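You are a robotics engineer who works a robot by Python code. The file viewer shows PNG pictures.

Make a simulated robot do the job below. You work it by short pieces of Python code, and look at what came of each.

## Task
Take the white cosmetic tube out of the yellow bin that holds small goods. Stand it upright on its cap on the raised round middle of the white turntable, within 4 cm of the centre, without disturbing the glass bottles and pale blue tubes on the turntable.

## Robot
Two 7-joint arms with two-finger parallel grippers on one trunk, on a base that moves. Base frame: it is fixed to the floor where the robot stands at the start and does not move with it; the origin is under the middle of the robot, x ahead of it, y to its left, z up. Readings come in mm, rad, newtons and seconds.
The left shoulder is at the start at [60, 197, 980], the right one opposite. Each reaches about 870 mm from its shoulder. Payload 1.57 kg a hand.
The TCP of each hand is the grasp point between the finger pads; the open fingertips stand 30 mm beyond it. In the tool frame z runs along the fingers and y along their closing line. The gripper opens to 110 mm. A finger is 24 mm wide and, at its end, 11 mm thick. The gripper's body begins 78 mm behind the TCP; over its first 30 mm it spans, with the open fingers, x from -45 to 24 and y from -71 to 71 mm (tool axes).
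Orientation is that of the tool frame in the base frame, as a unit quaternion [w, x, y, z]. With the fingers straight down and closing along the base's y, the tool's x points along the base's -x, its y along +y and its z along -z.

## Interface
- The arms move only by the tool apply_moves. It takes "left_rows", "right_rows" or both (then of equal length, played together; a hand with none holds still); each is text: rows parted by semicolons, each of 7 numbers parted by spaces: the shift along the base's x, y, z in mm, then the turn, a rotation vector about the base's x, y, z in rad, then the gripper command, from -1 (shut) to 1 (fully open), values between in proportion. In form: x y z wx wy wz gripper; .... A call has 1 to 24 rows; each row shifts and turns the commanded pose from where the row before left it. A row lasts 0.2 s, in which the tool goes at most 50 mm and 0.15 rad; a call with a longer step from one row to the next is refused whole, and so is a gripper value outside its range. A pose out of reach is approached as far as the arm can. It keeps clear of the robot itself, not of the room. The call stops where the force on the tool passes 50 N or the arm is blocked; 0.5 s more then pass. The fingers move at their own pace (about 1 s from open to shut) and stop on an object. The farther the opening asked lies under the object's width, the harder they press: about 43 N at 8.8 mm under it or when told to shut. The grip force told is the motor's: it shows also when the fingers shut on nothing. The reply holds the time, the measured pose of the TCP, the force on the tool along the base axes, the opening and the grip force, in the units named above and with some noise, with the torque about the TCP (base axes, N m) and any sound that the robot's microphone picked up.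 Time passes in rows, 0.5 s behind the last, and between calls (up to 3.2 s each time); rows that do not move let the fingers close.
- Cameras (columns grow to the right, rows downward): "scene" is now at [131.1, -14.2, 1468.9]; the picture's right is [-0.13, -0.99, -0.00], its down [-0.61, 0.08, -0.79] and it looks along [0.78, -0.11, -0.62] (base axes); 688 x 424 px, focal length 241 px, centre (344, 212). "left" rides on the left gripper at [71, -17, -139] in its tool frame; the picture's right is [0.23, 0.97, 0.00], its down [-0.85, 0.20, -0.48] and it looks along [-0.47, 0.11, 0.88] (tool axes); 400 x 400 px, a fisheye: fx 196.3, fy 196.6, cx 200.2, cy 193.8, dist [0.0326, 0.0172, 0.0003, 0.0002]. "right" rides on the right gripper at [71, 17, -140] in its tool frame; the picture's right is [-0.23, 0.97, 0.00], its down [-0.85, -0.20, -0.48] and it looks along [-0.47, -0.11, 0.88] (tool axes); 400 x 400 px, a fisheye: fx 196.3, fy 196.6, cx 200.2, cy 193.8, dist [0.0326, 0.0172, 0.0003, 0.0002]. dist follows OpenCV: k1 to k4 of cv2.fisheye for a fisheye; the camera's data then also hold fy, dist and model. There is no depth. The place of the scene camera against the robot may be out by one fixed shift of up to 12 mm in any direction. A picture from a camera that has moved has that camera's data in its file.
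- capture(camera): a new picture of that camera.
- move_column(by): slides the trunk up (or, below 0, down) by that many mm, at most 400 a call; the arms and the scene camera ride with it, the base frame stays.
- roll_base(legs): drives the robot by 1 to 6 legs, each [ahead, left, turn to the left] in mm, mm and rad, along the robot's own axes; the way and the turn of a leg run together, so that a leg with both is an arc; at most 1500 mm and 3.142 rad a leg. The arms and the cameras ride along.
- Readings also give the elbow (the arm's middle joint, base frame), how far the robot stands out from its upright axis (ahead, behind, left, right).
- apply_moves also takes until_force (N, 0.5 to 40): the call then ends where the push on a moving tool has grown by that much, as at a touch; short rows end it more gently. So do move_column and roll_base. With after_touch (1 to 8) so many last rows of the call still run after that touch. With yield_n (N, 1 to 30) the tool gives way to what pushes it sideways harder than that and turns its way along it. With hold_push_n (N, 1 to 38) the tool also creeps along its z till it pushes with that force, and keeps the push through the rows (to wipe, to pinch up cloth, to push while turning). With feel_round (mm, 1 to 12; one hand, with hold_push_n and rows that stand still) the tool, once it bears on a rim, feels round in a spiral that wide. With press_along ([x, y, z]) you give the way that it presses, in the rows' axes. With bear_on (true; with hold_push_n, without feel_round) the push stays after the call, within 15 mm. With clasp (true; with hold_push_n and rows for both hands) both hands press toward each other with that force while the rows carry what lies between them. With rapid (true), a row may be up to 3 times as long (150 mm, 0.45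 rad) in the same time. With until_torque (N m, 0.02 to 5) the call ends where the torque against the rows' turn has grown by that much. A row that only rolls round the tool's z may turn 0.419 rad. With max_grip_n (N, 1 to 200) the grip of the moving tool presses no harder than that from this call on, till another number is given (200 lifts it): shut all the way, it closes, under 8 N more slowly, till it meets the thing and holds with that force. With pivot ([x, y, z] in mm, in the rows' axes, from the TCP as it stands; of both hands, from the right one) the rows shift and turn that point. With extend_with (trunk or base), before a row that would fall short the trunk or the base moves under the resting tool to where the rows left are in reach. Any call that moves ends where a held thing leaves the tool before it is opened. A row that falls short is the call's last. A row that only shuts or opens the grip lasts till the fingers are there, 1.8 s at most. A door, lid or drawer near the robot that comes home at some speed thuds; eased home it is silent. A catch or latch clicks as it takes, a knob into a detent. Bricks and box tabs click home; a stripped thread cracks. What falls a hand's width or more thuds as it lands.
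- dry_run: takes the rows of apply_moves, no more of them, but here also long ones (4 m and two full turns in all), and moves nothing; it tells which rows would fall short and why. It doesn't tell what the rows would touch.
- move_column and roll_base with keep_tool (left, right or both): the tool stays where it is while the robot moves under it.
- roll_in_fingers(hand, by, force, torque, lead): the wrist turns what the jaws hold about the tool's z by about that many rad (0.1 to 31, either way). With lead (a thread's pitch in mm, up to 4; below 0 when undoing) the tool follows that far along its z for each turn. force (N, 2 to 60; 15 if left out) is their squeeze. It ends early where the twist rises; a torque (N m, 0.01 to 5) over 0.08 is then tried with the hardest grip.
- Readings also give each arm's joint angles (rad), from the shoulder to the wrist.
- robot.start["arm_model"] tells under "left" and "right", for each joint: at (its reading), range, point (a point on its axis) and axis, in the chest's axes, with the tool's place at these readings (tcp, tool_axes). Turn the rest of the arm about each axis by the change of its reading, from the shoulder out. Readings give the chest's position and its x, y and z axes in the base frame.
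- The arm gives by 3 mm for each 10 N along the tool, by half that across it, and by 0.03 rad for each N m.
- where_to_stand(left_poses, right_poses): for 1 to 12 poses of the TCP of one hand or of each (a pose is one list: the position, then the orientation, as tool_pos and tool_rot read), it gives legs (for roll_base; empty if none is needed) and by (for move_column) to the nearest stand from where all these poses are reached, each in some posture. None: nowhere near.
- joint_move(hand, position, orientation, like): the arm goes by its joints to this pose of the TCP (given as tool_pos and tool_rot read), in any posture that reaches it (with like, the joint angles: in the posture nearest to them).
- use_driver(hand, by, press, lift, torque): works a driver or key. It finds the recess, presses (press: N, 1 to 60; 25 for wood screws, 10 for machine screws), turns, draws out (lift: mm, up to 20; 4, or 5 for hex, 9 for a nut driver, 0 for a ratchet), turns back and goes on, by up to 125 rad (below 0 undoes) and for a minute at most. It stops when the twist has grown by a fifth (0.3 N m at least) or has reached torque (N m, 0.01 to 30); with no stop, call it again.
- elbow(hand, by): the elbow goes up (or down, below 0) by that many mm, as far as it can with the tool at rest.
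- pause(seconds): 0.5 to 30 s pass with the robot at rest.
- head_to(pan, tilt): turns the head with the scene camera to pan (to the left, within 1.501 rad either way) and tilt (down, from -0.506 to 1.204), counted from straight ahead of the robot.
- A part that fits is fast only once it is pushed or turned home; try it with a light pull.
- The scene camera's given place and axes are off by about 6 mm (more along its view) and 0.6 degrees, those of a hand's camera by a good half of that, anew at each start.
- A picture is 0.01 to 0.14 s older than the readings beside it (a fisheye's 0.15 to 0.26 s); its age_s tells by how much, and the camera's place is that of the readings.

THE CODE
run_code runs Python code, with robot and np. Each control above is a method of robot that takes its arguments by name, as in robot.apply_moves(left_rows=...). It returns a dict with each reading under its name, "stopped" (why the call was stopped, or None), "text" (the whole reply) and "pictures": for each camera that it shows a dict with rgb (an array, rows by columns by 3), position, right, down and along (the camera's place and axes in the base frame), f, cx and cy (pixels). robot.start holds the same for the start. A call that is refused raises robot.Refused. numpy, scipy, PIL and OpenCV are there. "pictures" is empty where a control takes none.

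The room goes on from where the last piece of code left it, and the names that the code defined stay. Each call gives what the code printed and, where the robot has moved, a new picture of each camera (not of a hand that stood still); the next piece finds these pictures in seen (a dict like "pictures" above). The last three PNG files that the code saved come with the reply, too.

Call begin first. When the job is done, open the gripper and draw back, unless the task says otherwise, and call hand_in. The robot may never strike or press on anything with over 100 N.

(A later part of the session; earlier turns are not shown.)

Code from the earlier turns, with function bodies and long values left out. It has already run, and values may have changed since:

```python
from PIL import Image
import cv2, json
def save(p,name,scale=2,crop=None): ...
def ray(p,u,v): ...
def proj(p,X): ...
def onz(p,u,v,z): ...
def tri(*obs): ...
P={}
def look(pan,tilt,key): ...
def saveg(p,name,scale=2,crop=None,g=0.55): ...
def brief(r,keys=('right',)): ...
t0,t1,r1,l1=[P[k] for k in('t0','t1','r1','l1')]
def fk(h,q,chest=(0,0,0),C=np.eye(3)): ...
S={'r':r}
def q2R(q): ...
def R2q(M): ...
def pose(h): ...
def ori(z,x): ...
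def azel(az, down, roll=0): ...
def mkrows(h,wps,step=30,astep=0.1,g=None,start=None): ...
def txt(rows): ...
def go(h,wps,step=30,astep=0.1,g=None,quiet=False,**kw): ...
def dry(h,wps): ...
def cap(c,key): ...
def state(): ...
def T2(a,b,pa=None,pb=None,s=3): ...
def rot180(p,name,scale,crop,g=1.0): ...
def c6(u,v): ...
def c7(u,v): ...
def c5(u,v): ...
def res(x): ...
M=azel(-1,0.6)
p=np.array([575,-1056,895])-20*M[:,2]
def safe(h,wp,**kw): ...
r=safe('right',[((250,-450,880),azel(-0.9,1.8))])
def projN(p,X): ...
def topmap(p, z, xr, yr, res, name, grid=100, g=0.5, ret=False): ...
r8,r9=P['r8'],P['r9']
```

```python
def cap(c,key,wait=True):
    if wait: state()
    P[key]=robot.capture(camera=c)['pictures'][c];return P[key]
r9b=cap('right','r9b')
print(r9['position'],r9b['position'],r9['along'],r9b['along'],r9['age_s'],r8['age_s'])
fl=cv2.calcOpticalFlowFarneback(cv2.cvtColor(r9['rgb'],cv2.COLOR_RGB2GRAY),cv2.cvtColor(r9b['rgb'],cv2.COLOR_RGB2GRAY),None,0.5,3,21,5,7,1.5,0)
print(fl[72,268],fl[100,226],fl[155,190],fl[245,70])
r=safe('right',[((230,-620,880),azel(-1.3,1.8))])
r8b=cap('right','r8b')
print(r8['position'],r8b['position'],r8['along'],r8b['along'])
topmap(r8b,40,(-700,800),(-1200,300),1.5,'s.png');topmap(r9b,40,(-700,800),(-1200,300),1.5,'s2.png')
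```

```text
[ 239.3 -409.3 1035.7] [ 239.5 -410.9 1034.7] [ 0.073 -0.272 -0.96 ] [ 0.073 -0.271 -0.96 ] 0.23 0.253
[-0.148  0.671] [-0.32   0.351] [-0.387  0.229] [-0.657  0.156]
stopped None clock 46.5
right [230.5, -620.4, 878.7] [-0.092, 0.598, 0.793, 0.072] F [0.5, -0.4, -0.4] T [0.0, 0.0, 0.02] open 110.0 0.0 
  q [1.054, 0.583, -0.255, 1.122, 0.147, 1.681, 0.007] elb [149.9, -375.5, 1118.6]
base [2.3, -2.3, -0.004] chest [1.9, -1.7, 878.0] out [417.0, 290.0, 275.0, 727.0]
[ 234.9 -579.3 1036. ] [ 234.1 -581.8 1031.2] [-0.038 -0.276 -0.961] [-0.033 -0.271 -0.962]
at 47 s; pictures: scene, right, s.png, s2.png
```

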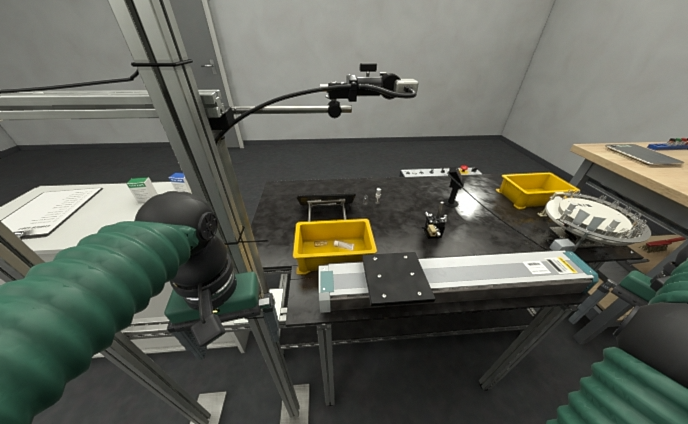

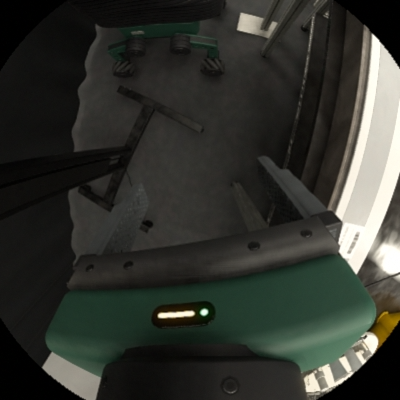

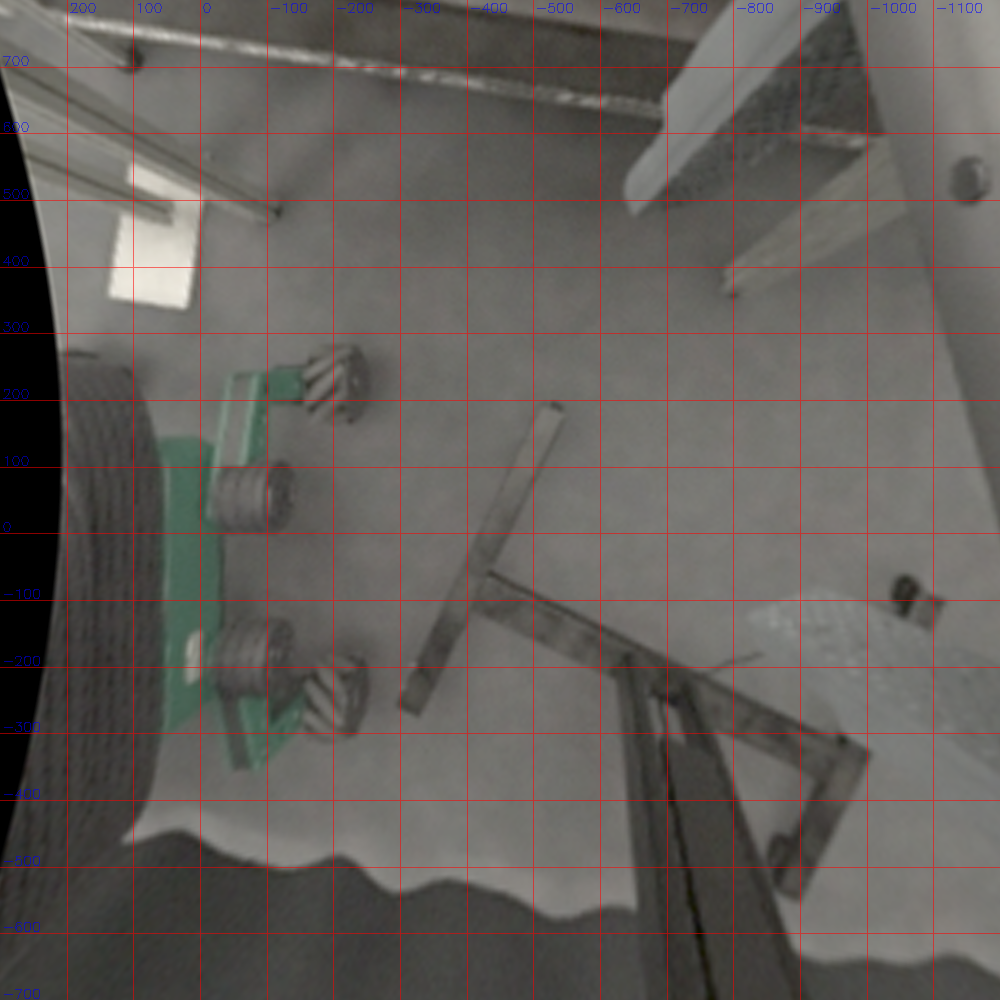

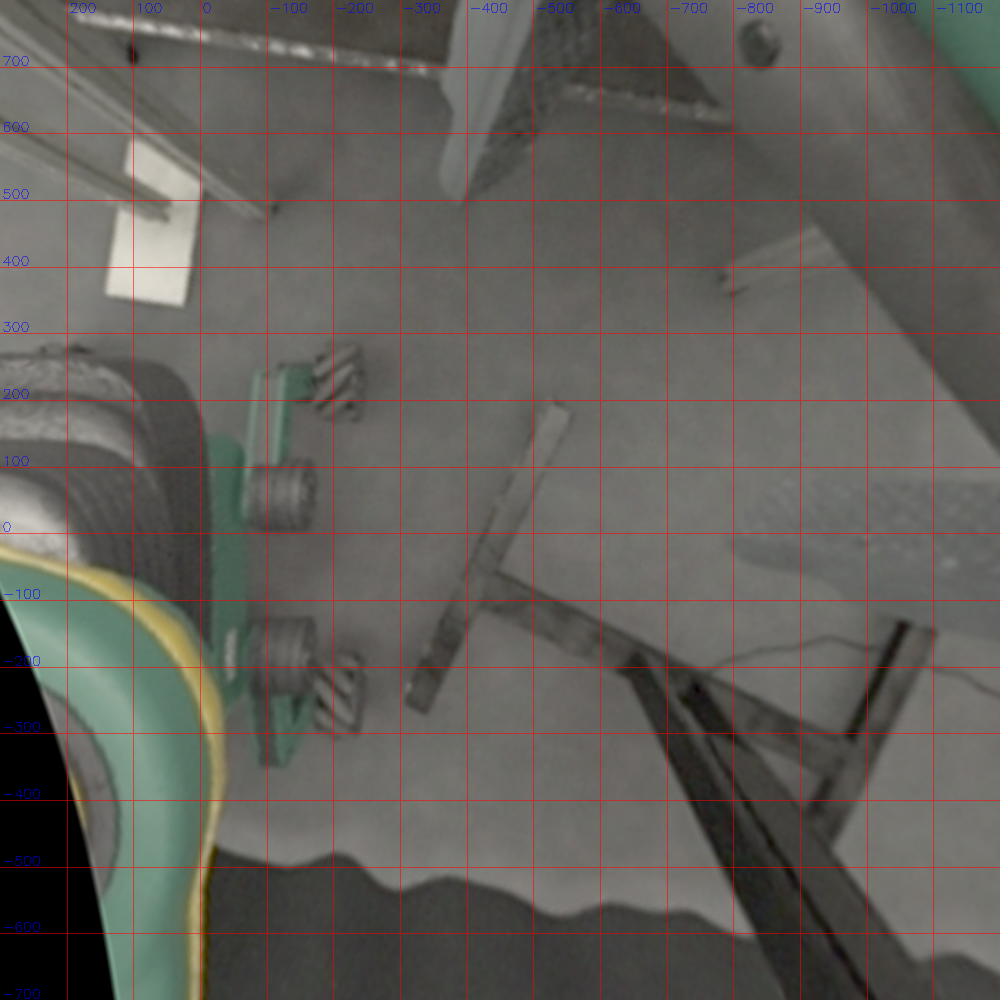

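```python
saveg(r8b,'s.png',6,(90,0,290,150),g=0.5);saveg(r9b,'s2.png',6,(110,0,310,170),g=0.5)
def rect(c,ax,hl,hw):
    a=np.array([np.cos(ax),np.sin(ax)]);b=np.array([-a[1],a[0]]);c=np.array(c,float)
    return np.array([c+a*hl+b*hw,c-a*hl+b*hw,c-a*hl-b*hw,c+a*hl-b*hw])
def segd(P_,A,B):
    d=B-A;t=np.clip(((P_-A)@d)/(d@d),0,1);return np.linalg.norm(P_-A-t[:,None]*d,axis=1).min()
def pdist(A,B):
    sep=False
    for Pn in (A,B):
        for i in range(2):
            e=Pn[i+1]-Pn[i];a=A@e;b=B@e
            if a.max()<b.min() or b.max()<a.min():sep=True
    if not sep:return -1
    return min(min(segd(A,B[i],B[(i+1)%4]),segd(B,A[i],A[(i+1)%4])) for i in range(4))
OBS={'foot':rect((-25,-429),np.arctan2(-208,440),245,22),'plate':rect((484,92),-0.14,128,63),'leg1':rect((505,-75),-0.15,25,25),'leg2':rect((391,-800),-0.15,25,25)}
def parts(x,y,th):
    Rm=np.array([[np.cos(th),-np.sin(th)],[np.sin(th),np.cos(th)]]);c=np.array([x,y])
    W=[rect(c+Rm@np.array([sx*231,sy*195]),th,58,47) for sx in(1,-1) for sy in (1,-1)]
    return W,rect(c,th,289,242),Rm
def clear(x,y,th):
    W,B,Rm=parts(x,y,th)
    return dict(foot=pdist(B,OBS['foot']),plate=min(pdist(w,OBS['plate']) for w in W[:2]),leg=pdist(B,OBS['leg1']))
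tgt=np.array([575,-1056]);out=[]
for th in np.arange(-0.55,-0.1,0.025):
    best=None
    for x in range(60,220,10):
        for y in range(-220,-80,10):
            Rm=parts(x,y,th)[2];d=np.linalg.norm(np.array([x,y])+Rm@np.array([59,-197])-tgt)
            if best and d>best[0]:continue
            c=clear(x,y,th)
            if min(c.values())>18:best=(d,x,y,c)
    if best:print(round(th,3),round(best[0]),best[1:3],{k:round(v) for k,v in best[3].items()})
```

```text
-0.55 910 (80, -130) {'foot': 21, 'plate': 60, 'leg': 27}
-0.525 892 (90, -140) {'foot': 23, 'plate': 62, 'leg': 18}
-0.5 880 (90, -150) {'foot': 22, 'plate': 66, 'leg': 20}
-0.475 869 (90, -160) {'foot': 20, 'plate': 70, 'leg': 21}
-0.45 865 (90, -160) {'foot': 26, 'plate': 64, 'leg': 25}
-0.425 855 (100, -160) {'foot': 29, 'plate': 57, 'leg': 19}
-0.4 852 (100, -160) {'foot': 22, 'plate': 51, 'leg': 23}
-0.375 851 (110, -150) {'foot': 29, 'plate': 34, 'leg': 21}
-0.35 848 (110, -150) {'foot': 22, 'plate': 28, 'leg': 27}
-0.325 839 (120, -150) {'foot': 18, 'plate': 21, 'leg': 23}
at 47 s; pictures: s.png, s2.png
```

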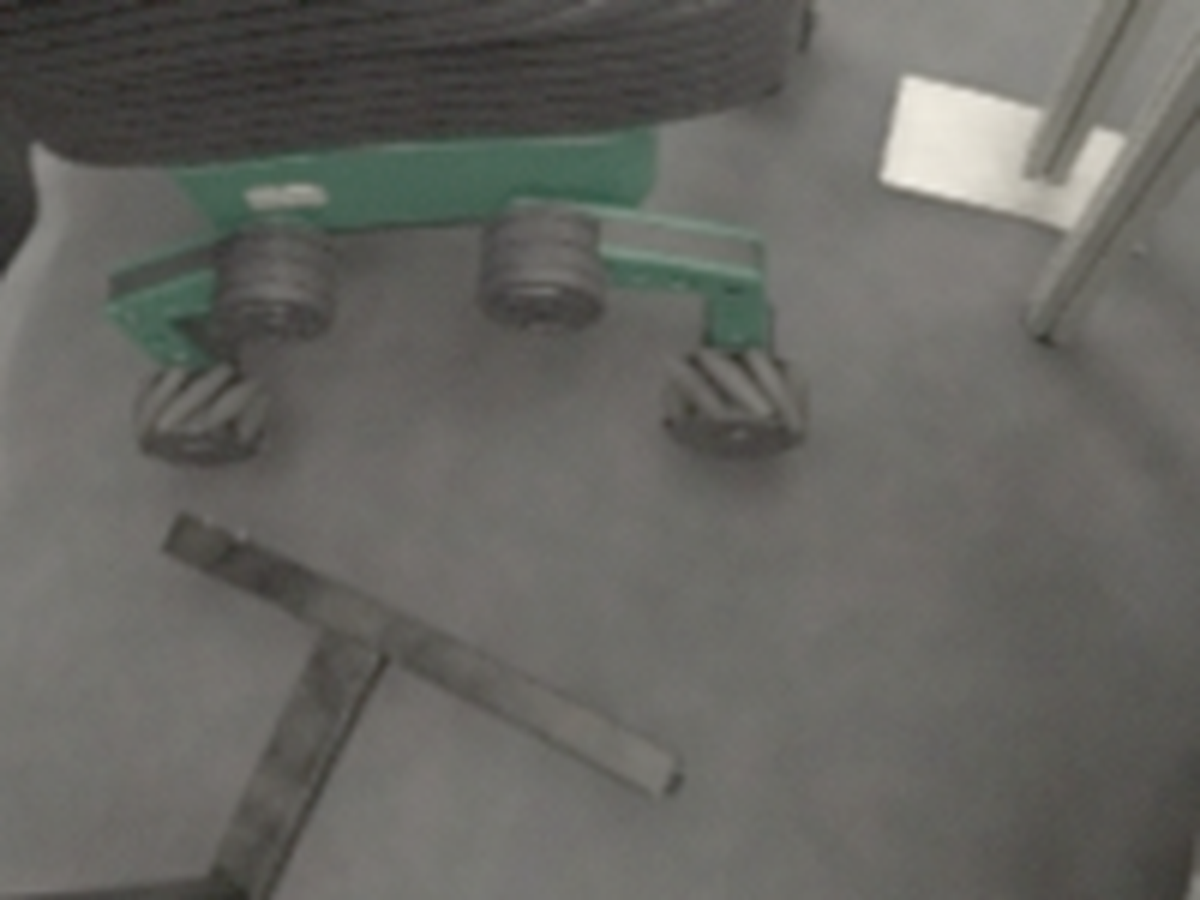

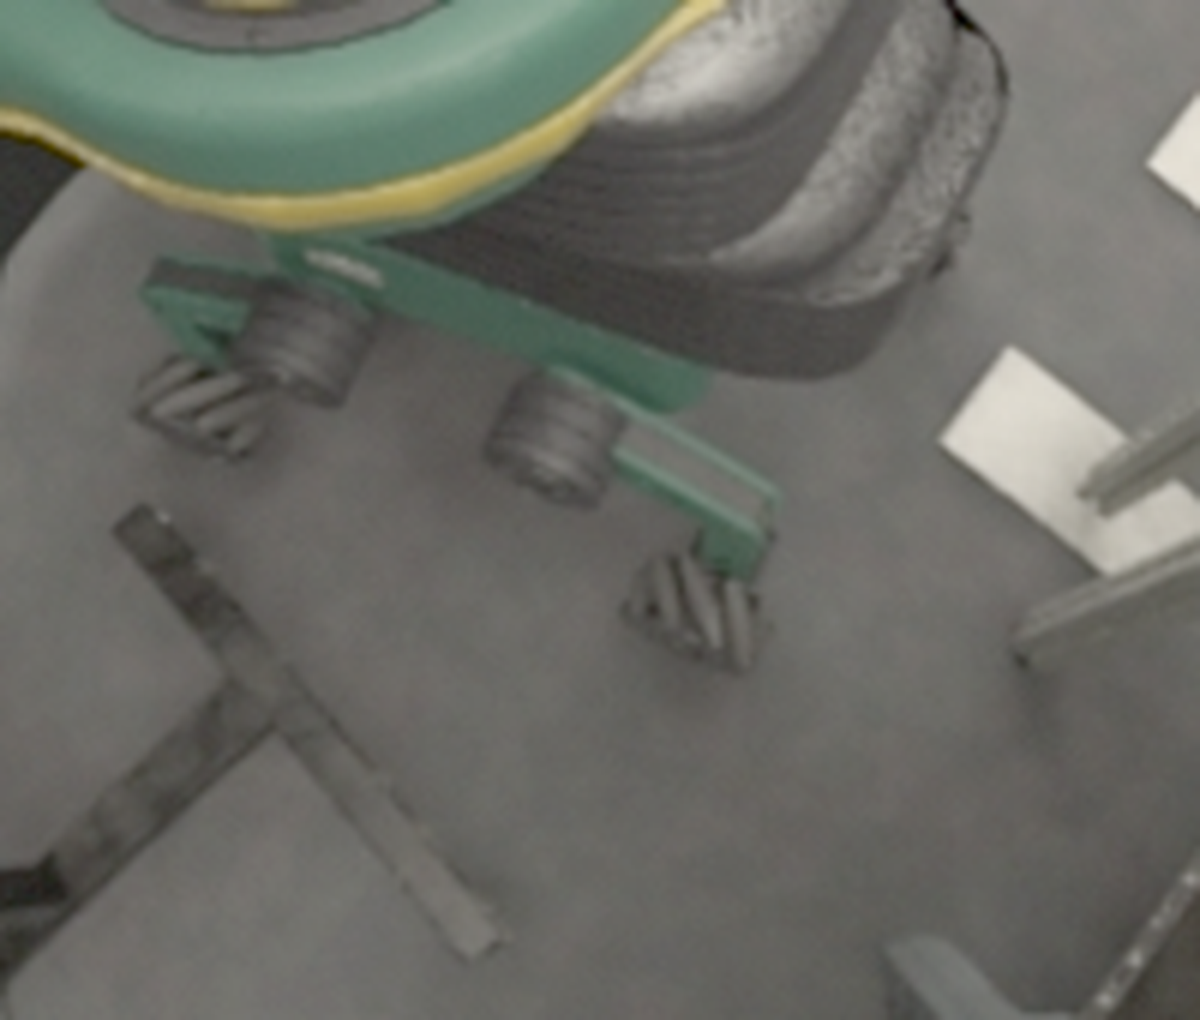

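```python
sh=np.array([60,-198,879.])
for t in (25,30,35,40):
    tr=np.radians(t);az=-0.68
    M=azel(az,tr)
    for dw in (600,612,620,630):
        w=sh+dw*np.array([np.cos(az),np.sin(az),0]);p=w+243*M[:,2]
        rr=robot.dry_run(right_rows=txt(mkrows('right',[((450,-520,900),M),(p,M)],4000,10)))
        print(t,dw,round(dw+243*np.cos(tr)),rr['text'][:130])
```

```text
25 600 820 every row is in reach
25 612 832 every row is in reach
25 620 840 every row is in reach
25 630 850 right hand would fall short: row 2 (row 2: the arm is stretched; short by 4.0 mm and 0.0 rad; no clear posture reaches the last po
30 600 810 every row is in reach
30 612 822 every row is in reach
30 620 830 every row is in reach
30 630 840 right hand would fall short: row 2 (row 2: the arm is stretched; short by 4.0 mm and 0.0 rad; no clear posture reaches the last po
35 600 799 every row is in reach
35 612 811 every row is in reach
35 620 819 every row is in reach
35 630 829 right hand would fall short: row 2 (row 2: the arm is stretched; short by 3.0 mm and 0.0 rad; no clear posture reaches the last po
40 600 786 every row is in reach
40 612 798 every row is in reach
40 620 806 every row is in reach
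40 630 816 right hand would fall short: row 2 (row 2: the arm is stretched; short by 3.0 mm and 0.0 rad; no clear posture reaches the last po
at 47 s; pictures: scene
```

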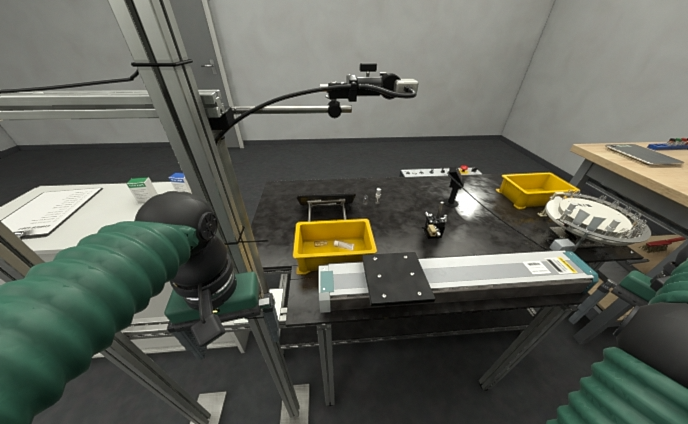

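```python
path=[(2,-2,0),(-10,-30,-0.15),(0,-85,-0.36),(50,-130,-0.37),(110,-150,-0.35)]
for a,b in zip(path[:-1],path[1:]):
    cs=[clear(*(np.array(a)+(np.array(b)-np.array(a))*s)) for s in np.linspace(0,1,8)]
    print(b,{k:round(min(c[k] for c in cs)) for k in cs[0]})
r=safe('left',[((340,250,930),azel(0.3,np.pi/2)),((240,400,900),azel(0.8,np.pi/2)),((100,450,880),azel(1.3,np.pi/2))])
cap('left','l2');topmap(P['l2'],10,(-500,800),(-500,900),1.4,'s.png')
```

```text
(-10, -30, -0.15) {'foot': 60, 'plate': 53, 'leg': 186}
(0, -85, -0.36) {'foot': 47, 'plate': -1, 'leg': 150}
(50, -130, -0.37) {'foot': 24, 'plate': 5, 'leg': 85}
(110, -150, -0.35) {'foot': 22, 'plate': 27, 'leg': 27}
NOT MOVED: left hand would fall short: row 3 (row 3: the arm would meet the robot's body; short by 85.0 mm and 0.279 rad; the last pose is in reach with the trunk moved by -50.0 mm; with extend_with the robot looks for a place from which the rows are in reach)
at 48 s; pictures: scene, s.png
```

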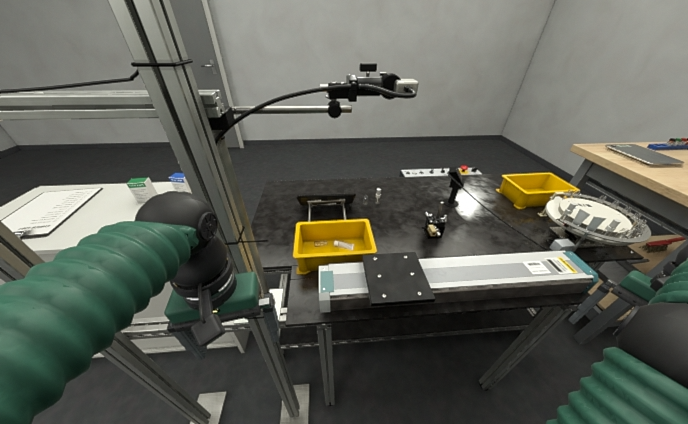

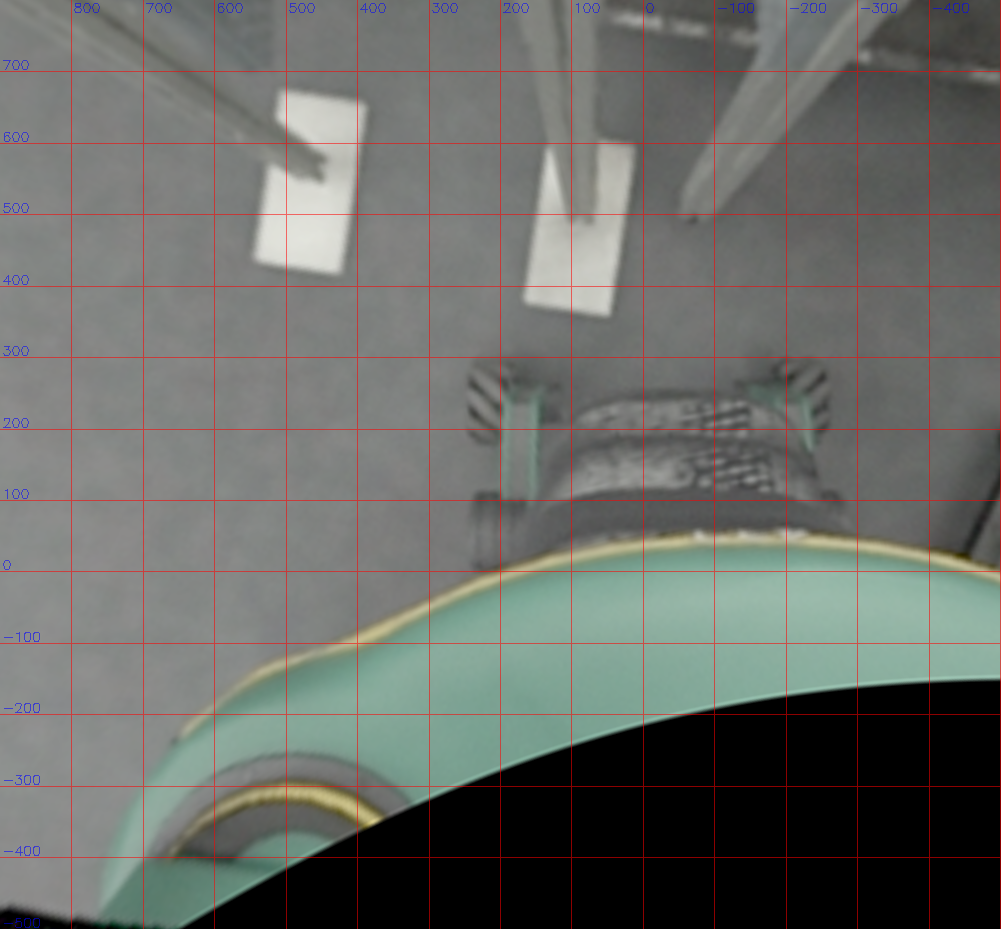

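```python
path=[(2,-2,0),(-35,-30,-0.15),(-45,-80,-0.42),(20,-125,-0.45),(85,-155,-0.45),(110,-150,-0.36)]
for a,b in zip(path[:-1],path[1:]):
    cs=[clear(*(np.array(a)+(np.array(b)-np.array(a))*s)) for s in np.linspace(0,1,8)]
    print(b,{k:round(min(c[k] for c in cs)) for k in cs[0]})
r=safe('left',[((350,260,930),azel(0.3,np.pi/2)),((250,450,920),azel(0.9,np.pi/2)),((70,530,910),azel(1.5,np.pi/2))])
cap('left','l2');topmap(P['l2'],10,(-600,800),(-500,900),1.4,'s.png')
```

```text
(-35, -30, -0.15) {'foot': 60, 'plate': 71, 'leg': 186}
(-45, -80, -0.42) {'foot': 41, 'plate': 34, 'leg': 180}
(20, -125, -0.45) {'foot': 28, 'plate': 39, 'leg': 99}
(85, -155, -0.45) {'foot': 28, 'plate': 55, 'leg': 31}
(110, -150, -0.36) {'foot': 25, 'plate': 30, 'leg': 25}
stopped None clock 52.2
left [69.5, 530.5, 912.7] [-0.001, -0.682, 0.731, -0.001] F [-0.7, -0.2, -0.2] T [0.02, 0.0, -0.02] open 110.1 0.1 
  q [0.635, -0.051, -0.878, 1.834, -0.04, 1.342, -0.005] elb [49.0, 225.2, 1194.2]
base [2.3, -2.3, -0.004] chest [0.4, -0.4, 879.3] out [307.0, 290.0, 577.0, 727.0]
at 53 s; pictures: scene, left, s.png
```

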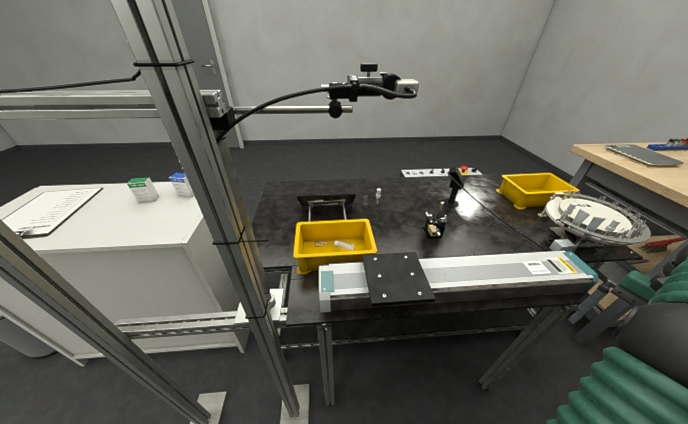

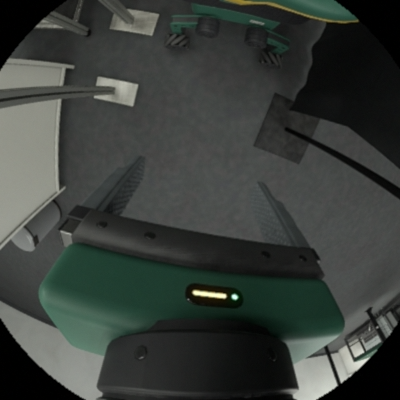

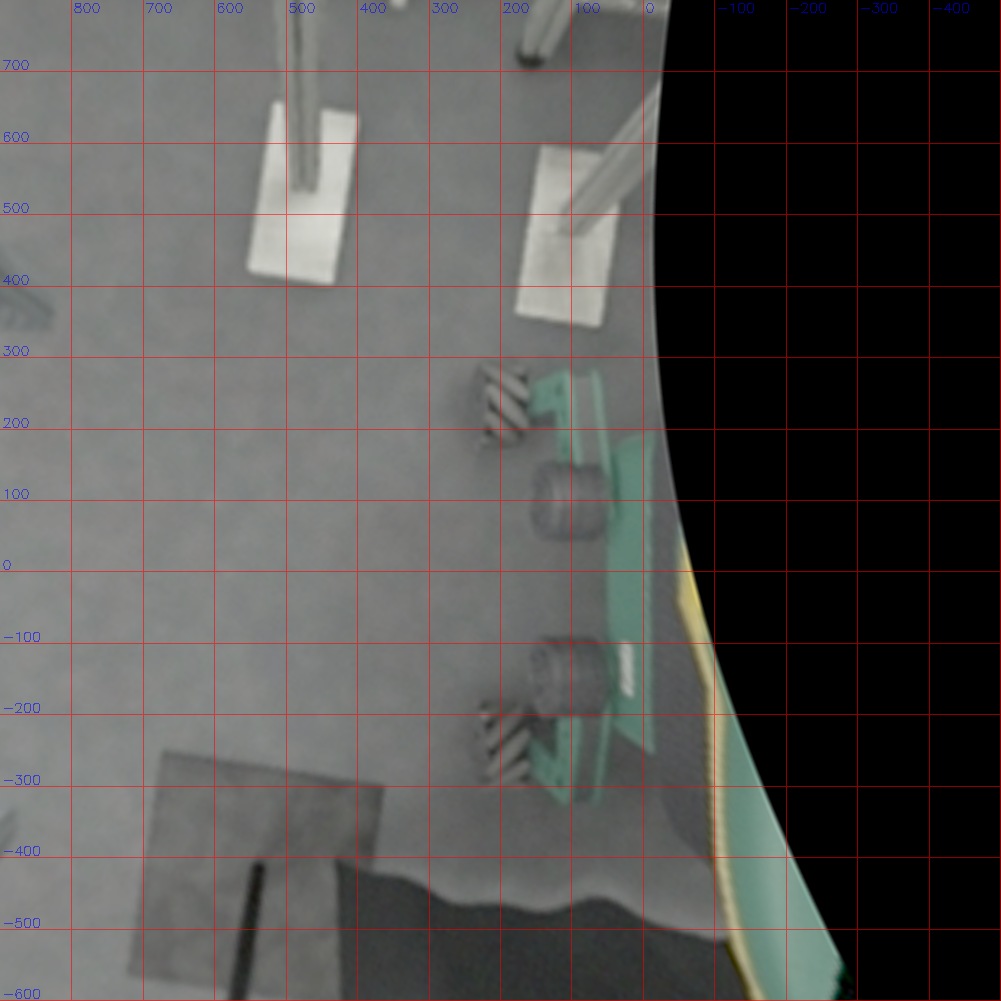

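```python
r=safe('right',[((320,-500,900),azel(-1.1,1.75))])
r=robot.move_column(by=-70,keep_tool='both');S['r']=r;brief(r,('left','right'))
def drive(x,y,th,**kw):
    x0,y0,t0_=S['r']['robot x, y, heading'];d=np.array([x-x0,y-y0]);dt=th-t0_
    # constant body twist (arc) that ends at the goal
    tm=t0_+dt/2;k=1.0 if abs(dt)<1e-4 else (dt/2)/np.sin(dt/2)
    a=k*(d[0]*np.cos(tm)+d[1]*np.sin(tm));l=k*(-d[0]*np.sin(tm)+d[1]*np.cos(tm))
    r=robot.roll_base(legs=[[float(a),float(l),float(dt)]],**kw);S['r']=r
    print('drive ->',r['robot x, y, heading'],'stopped',r['stopped'],'clock',r['clock'],{k:round(v) for k,v in clear(*r['robot x, y, heading']).items()},[l for l in r['text'].split('\n') if l.split(':')[0] not in r])
    return r
r=drive(-35,-30,-0.15)
if not r['stopped']: r=drive(-45,-80,-0.42)
brief(r,('left','right'))
cap('right','r10');cap('left','l3',False)
topmap(P['r10'],40,(-700,800),(-1100,400),1.5,'s.png');topmap(P['l3'],10,(-600,800),(-500,900),1.4,'s2.png')
```

```text
stopped None clock 54.4
right [319.0, -497.2, 901.1] [-0.076, 0.521, 0.849, 0.044] F [-0.3, -0.8, 0.6] T [0.03, -0.01, 0.01] open 110.0 0.0 
  q [0.756, 0.309, -0.164, 1.454, 0.08, 1.555, 0.176] elb [150.3, -292.1, 1166.5]
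base [2.3, -2.3, -0.004] chest [0.3, -0.2, 879.3] out [395.0, 290.0, 578.0, 592.0]
stopped None clock 56.2
left [70.3, 531.7, 910.4] [-0.001, -0.681, 0.732, 0.0] F [0.2, -0.4, -0.1] T [0.01, -0.02, 0.01] open 110.1 0.0 
  q [0.543, -0.059, -0.949, 1.616, -0.049, 1.56, 0.005] elb [46.1, 223.2, 1122.8]
right [319.5, -497.7, 901.6] [-0.075, 0.521, 0.849, 0.045] F [-0.5, 0.9, 0.5] T [-0.03, -0.03, 0.0] open 110.0 0.1 
  q [0.782, 0.321, -0.141, 1.216, 0.077, 1.78, 0.192] elb [150.3, -291.6, 1093.6]
base [2.3, -2.3, -0.004] chest [0.3, -1.0, 809.7] out [396.0, 290.0, 578.0, 593.0]
drive -> [-37.0, -26.8, -0.147] stopped None clock 57.9 {'foot': 62, 'plate': 81, 'leg': 229} []
drive -> [-44.4, -82.3, -0.421] stopped None clock 59.7 {'foot': 39, 'plate': 41, 'leg': 179} []
stopped None clock 59.7
left [232.9, 374.4, 911.3] [0.0, -0.513, 0.858, 0.002] F [-0.7, 0.1, 0.3] T [0.01, 0.0, -0.02] open 110.1 0.1 
  q [0.543, -0.059, -0.949, 1.618, -0.051, 1.56, 0.005] elb [85.6, 99.1, 1121.8]
right [42.6, -669.8, 899.2] [-0.066, 0.686, 0.722, 0.061] F [-0.2, -0.3, 0.1] T [0.01, -0.03, -0.01] open 110.0 0.0 
  q [0.782, 0.321, -0.143, 1.218, 0.077, 1.78, 0.19] elb [-26.9, -410.4, 1094.3]
base [-44.4, -82.3, -0.421] chest [-46.6, -84.2, 809.5] out [396.0, 328.0, 576.0, 595.0]
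at 60 s; pictures: scene, right, left, s.png, s2.png
```

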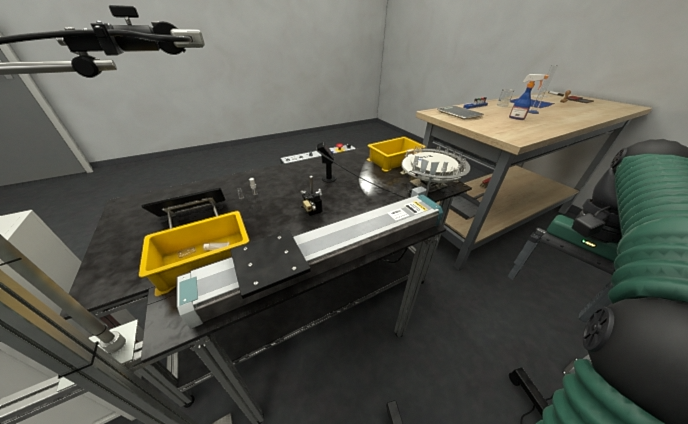

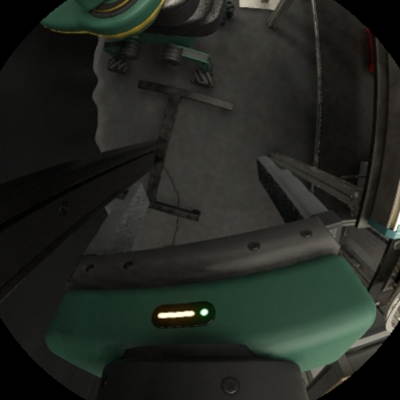

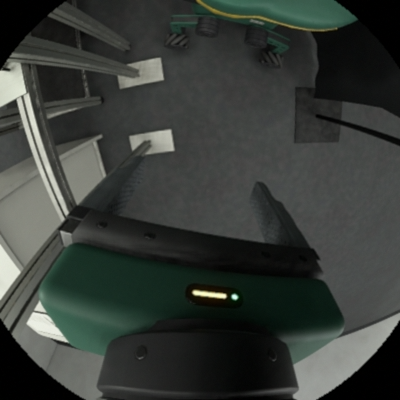

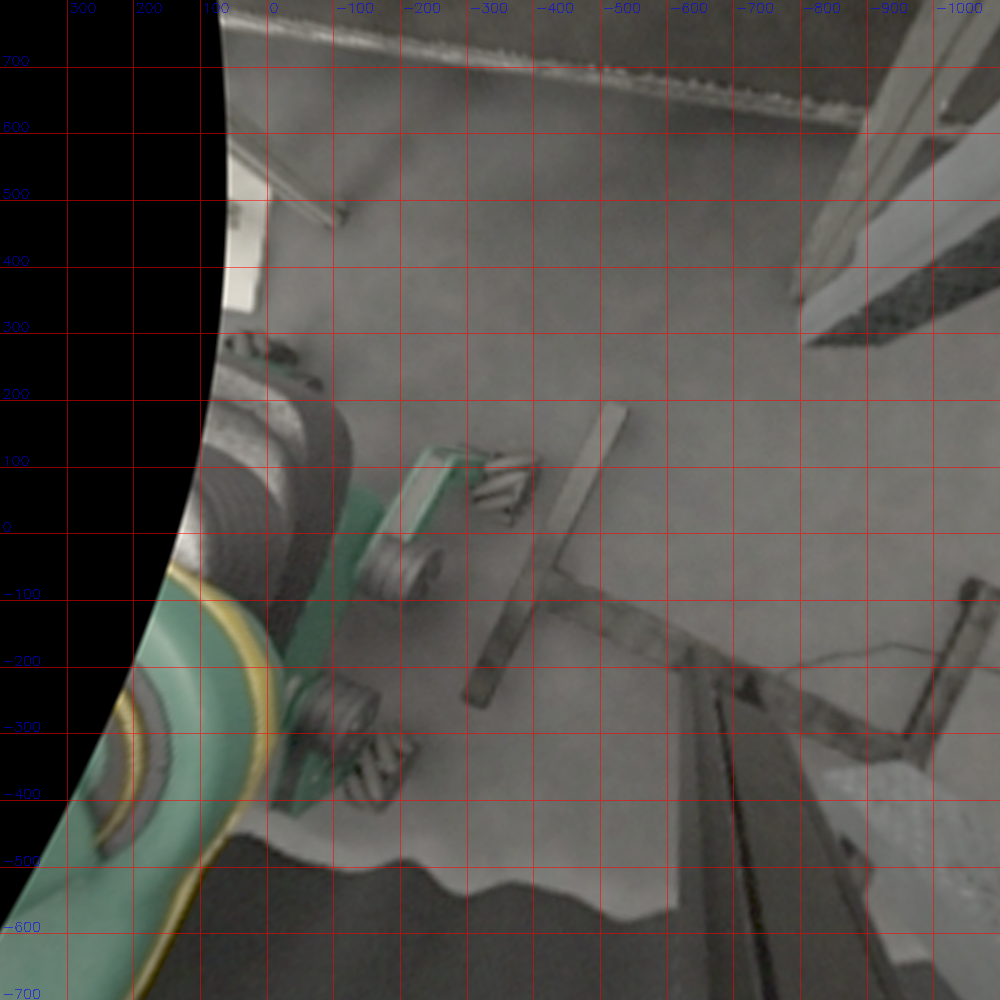

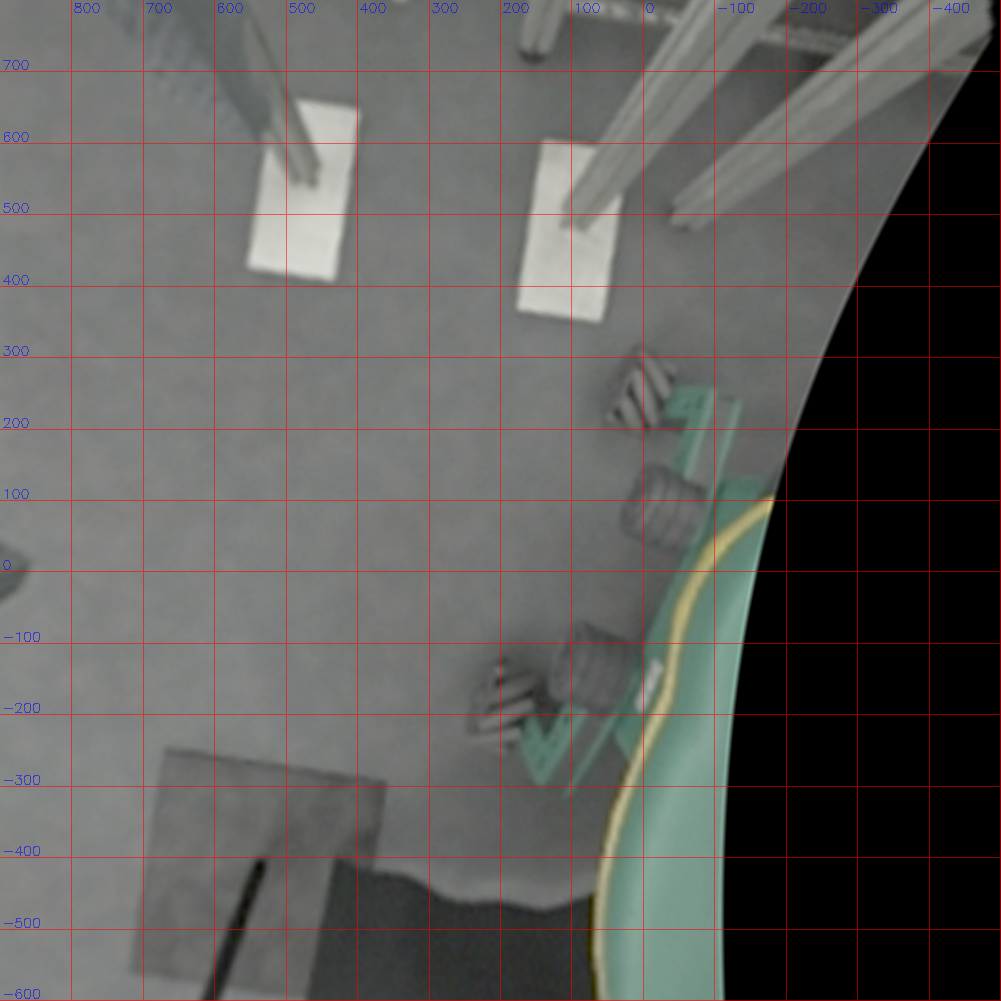

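```python
r=drive(20,-123,-0.44)
if not r['stopped']: r=drive(80,-150,-0.44)
brief(r,('left','right'))
cap('right','r11');cap('left','l4',False)
topmap(P['r11'],55,(-400,600),(-800,200),1.0,'s.png');topmap(P['l4'],20,(0,700),(-350,350),0.8,'s2.png')
```

```text
drive -> [22.0, -126.8, -0.441] stopped None clock 61.9 {'foot': 29, 'plate': 55, 'leg': 99} []
drive -> [81.1, -152.0, -0.439] stopped None clock 63.4 {'foot': 31, 'plate': 55, 'leg': 37} []
stopped None clock 63.4
left [368.8, 304.2, 910.0] [-0.001, -0.504, 0.864, 0.001] F [-0.1, 1.1, -0.1] T [-0.01, -0.02, 0.02] open 110.1 0.1 
  q [0.543, -0.059, -0.949, 1.618, -0.051, 1.56, 0.005] elb [218.6, 34.7, 1121.2]
right [155.9, -735.4, 902.1] [-0.064, 0.694, 0.714, 0.061] F [-0.6, 0.0, -0.3] T [0.0, -0.06, 0.02] open 110.0 0.1 
  q [0.782, 0.321, -0.141, 1.216, 0.077, 1.78, 0.192] elb [89.1, -477.6, 1094.9]
base [81.1, -152.0, -0.439] chest [80.5, -147.9, 810.2] out [396.0, 321.0, 578.0, 592.0]
at 64 s; pictures: scene, right, left, s.png, s2.png
```

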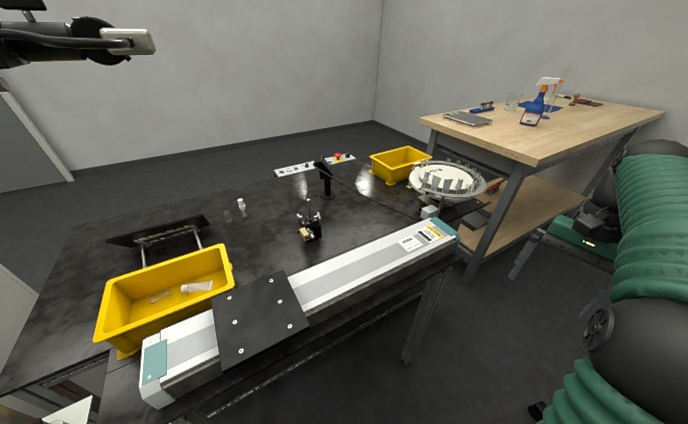

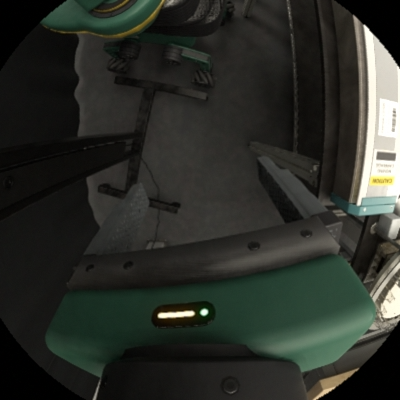

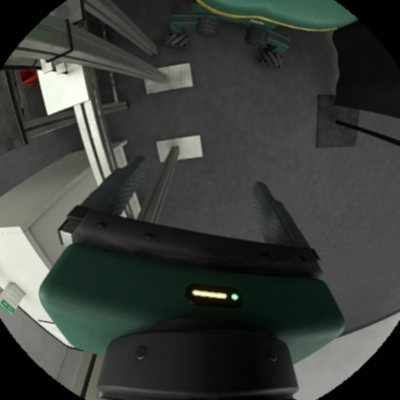

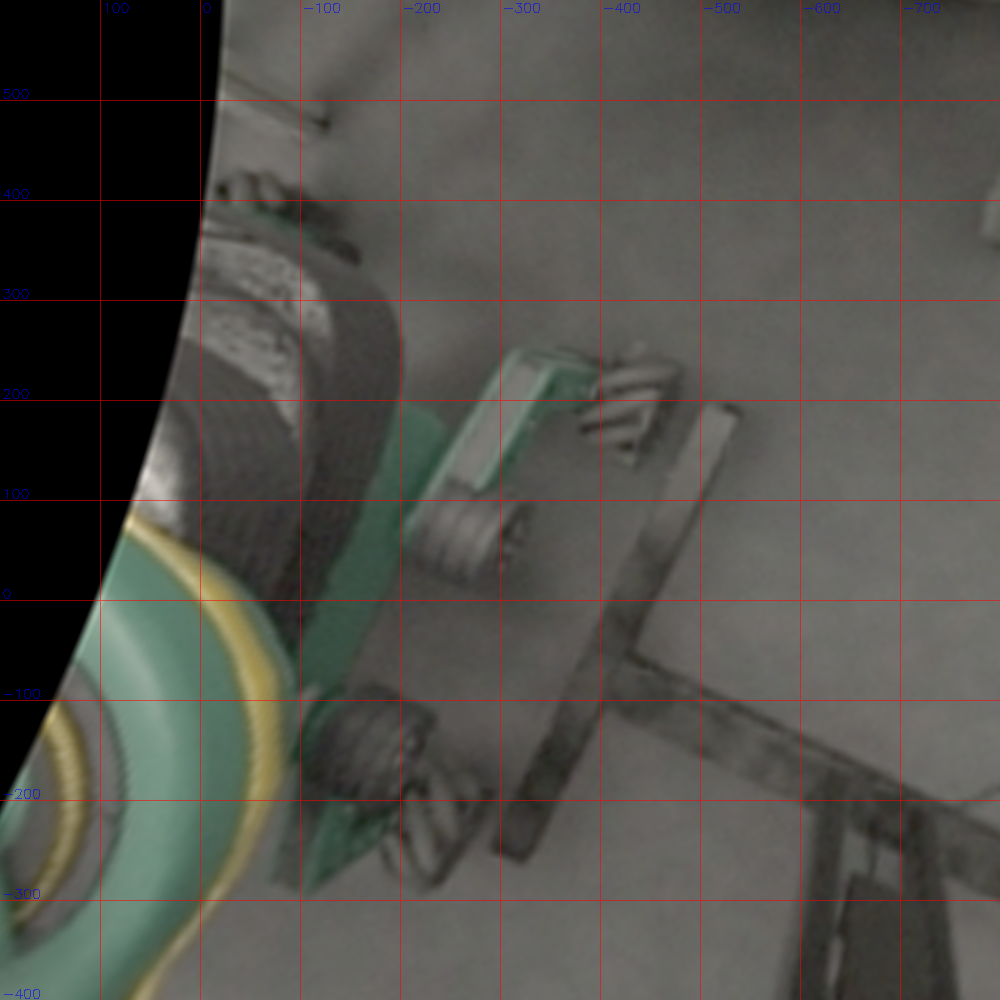

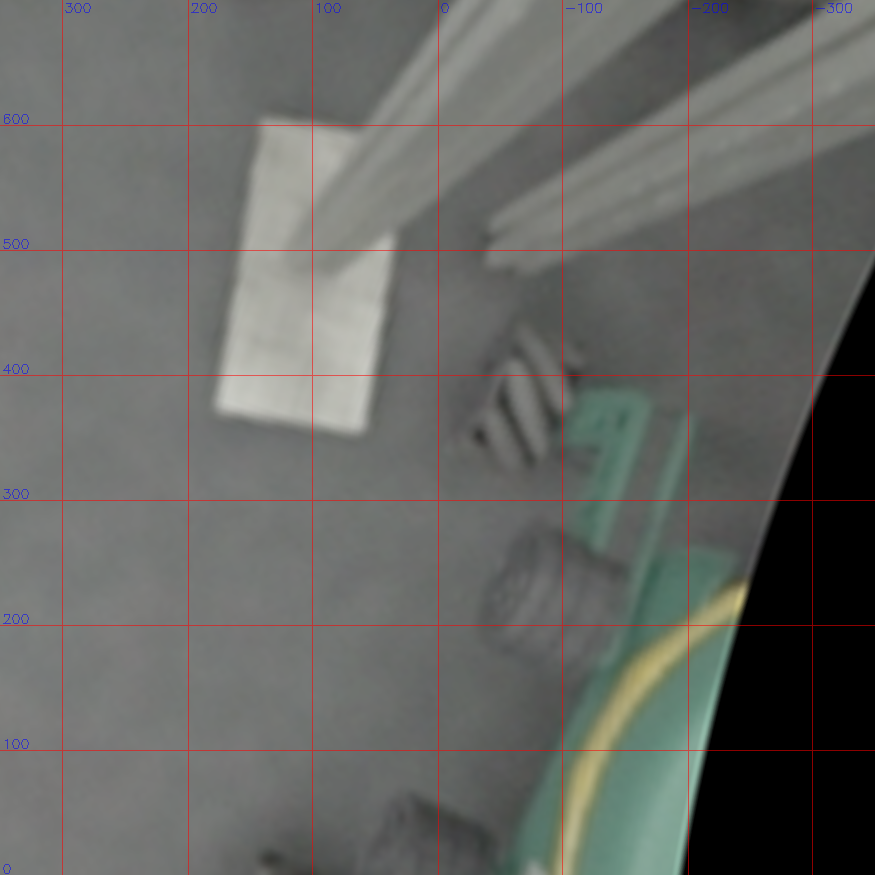

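```python
print(clear(123,-152,-0.335))
r=drive(123,-152,-0.335,until_force=10)
brief(r,('left','right'))
cap('right','r12');cap('left','l5',False)
topmap(P['r12'],55,(-400,600),(-800,200),1.0,'s.png');topmap(P['l5'],20,(0,700),(-350,350),0.8,'s2.png')
def shoulder():
    r=S['r'];C=np.array(r['chest axes']).T;return fk('right',r['right_joint angles'],r['chest position'],C)[0][1]
print(shoulder(),np.linalg.norm(shoulder()[:2]-tgt),S['r']['chest axes'])
```

```text
{'foot': np.float64(20.341914376419844), 'plate': np.float64(25.095841979954155), 'leg': np.float64(17.27744259542227)}
drive -> [80.9, -147.4, -0.435] stopped stopped in leg 1: the robot was blocked (the scanner: something stands in the base's way); the commanded pose is now the measured one clock 66.3 {'foot': 34, 'plate': 49, 'leg': 38} []
stopped stopped in leg 1: the robot was blocked (the scanner: something stands in the base's way); the commanded pose is now the measured one clock 66.3
left [372.3, 304.3, 911.1] [-0.001, -0.504, 0.863, 0.002] F [0.1, -1.4, 0.0] T [-0.02, 0.06, -0.01] open 110.1 0.0 
  q [0.543, -0.059, -0.949, 1.618, -0.051, 1.56, 0.005] elb [224.8, 37.5, 1122.7]
right [160.9, -736.1, 901.5] [-0.064, 0.693, 0.716, 0.061] F [0.6, 0.0, 0.4] T [-0.01, -0.03, 0.02] open 110.0 0.0 
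  q [0.782, 0.321, -0.141, 1.218, 0.077, 1.78, 0.192] elb [94.7, -478.4, 1093.7]
base [80.9, -147.4, -0.435] chest [83.1, -148.3, 810.5] out [396.0, 322.0, 578.0, 593.0]
[  53.305 -351.486  811.514] 876.6442196395177 [[0.9062, -0.4229, -0.0008], [0.4229, 0.9062, 0.0002], [0.0006, -0.0005, 1.0]]
at 67 s; pictures: scene, right, s.png, s2.png
```

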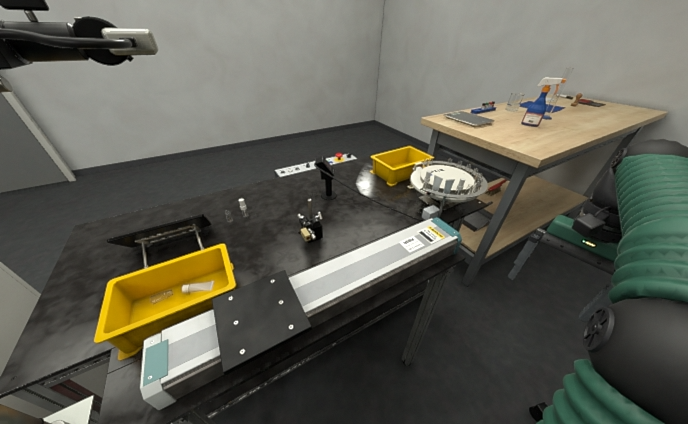

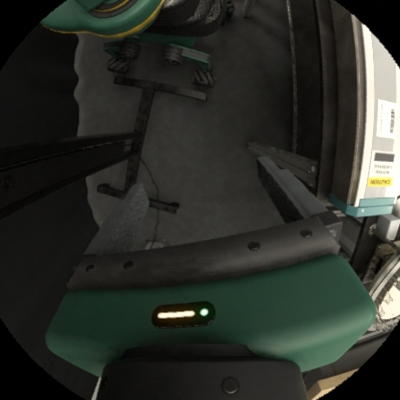

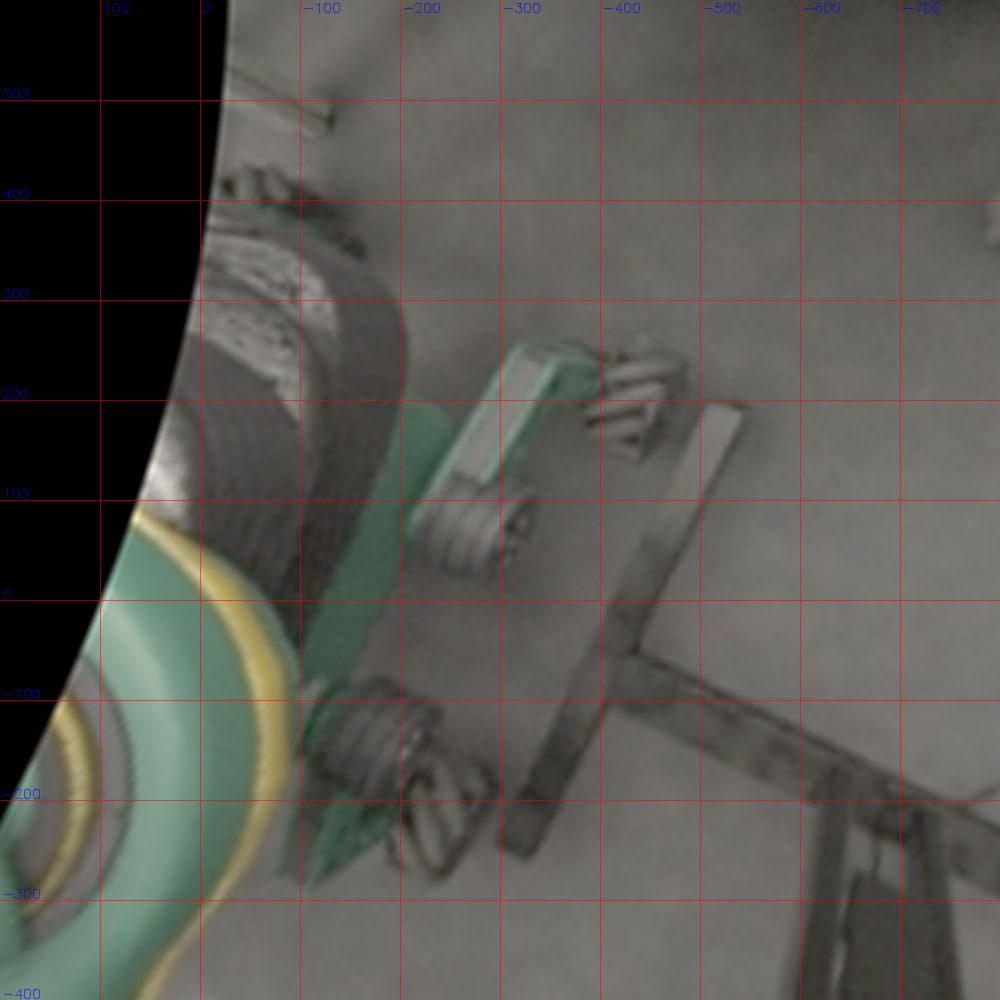

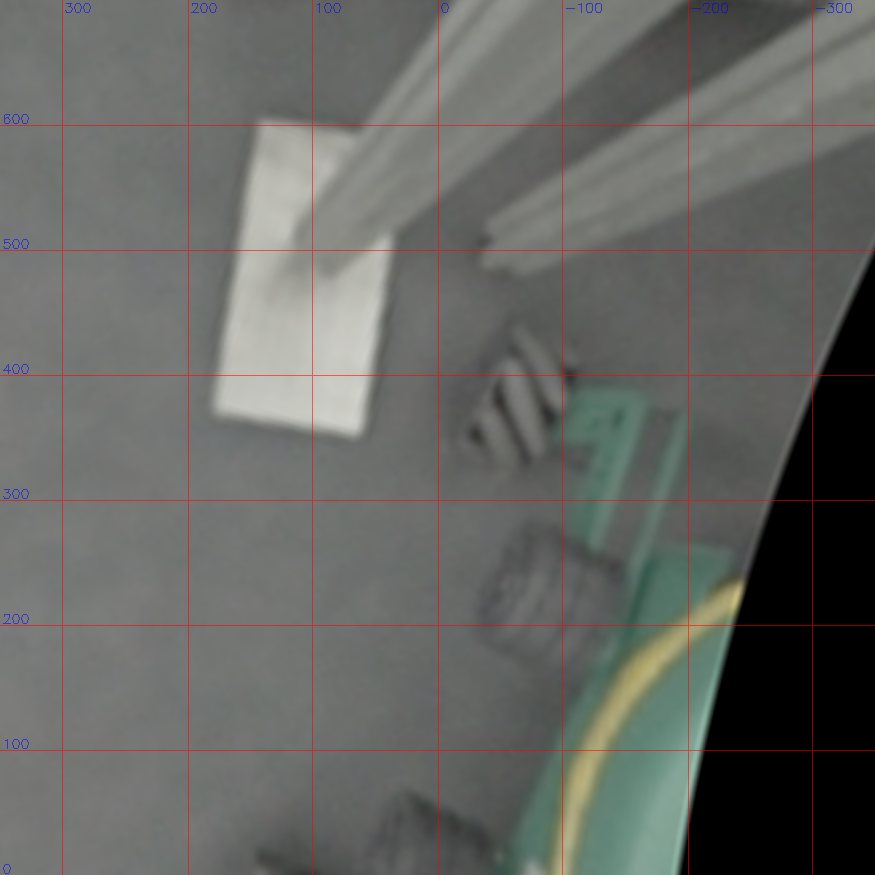

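```python
r=safe('right',[((250,-760,1000),azel(-1.0,1.0)),((380,-850,1040),azel(-0.9,0.55))])
if r:
    cap('right','r13');rot180(P['r13'],'s.png',3,(0,0,400,400),1.0)
```

```text
stopped None clock 70.5
right [380.5, -848.5, 1038.5] [0.437, 0.379, 0.787, -0.214] F [-0.1, 0.5, -0.4] T [-0.01, 0.0, -0.03] open 110.0 0.2 
  q [0.602, 0.152, 0.003, 1.356, 0.194, 0.628, -0.234] elb [93.7, -423.6, 1112.1]
base [81.0, -147.4, -0.435] chest [83.4, -148.3, 810.5] out [624.0, 322.0, 578.0, 583.0]
at 71 s; pictures: scene, right, s.png
```

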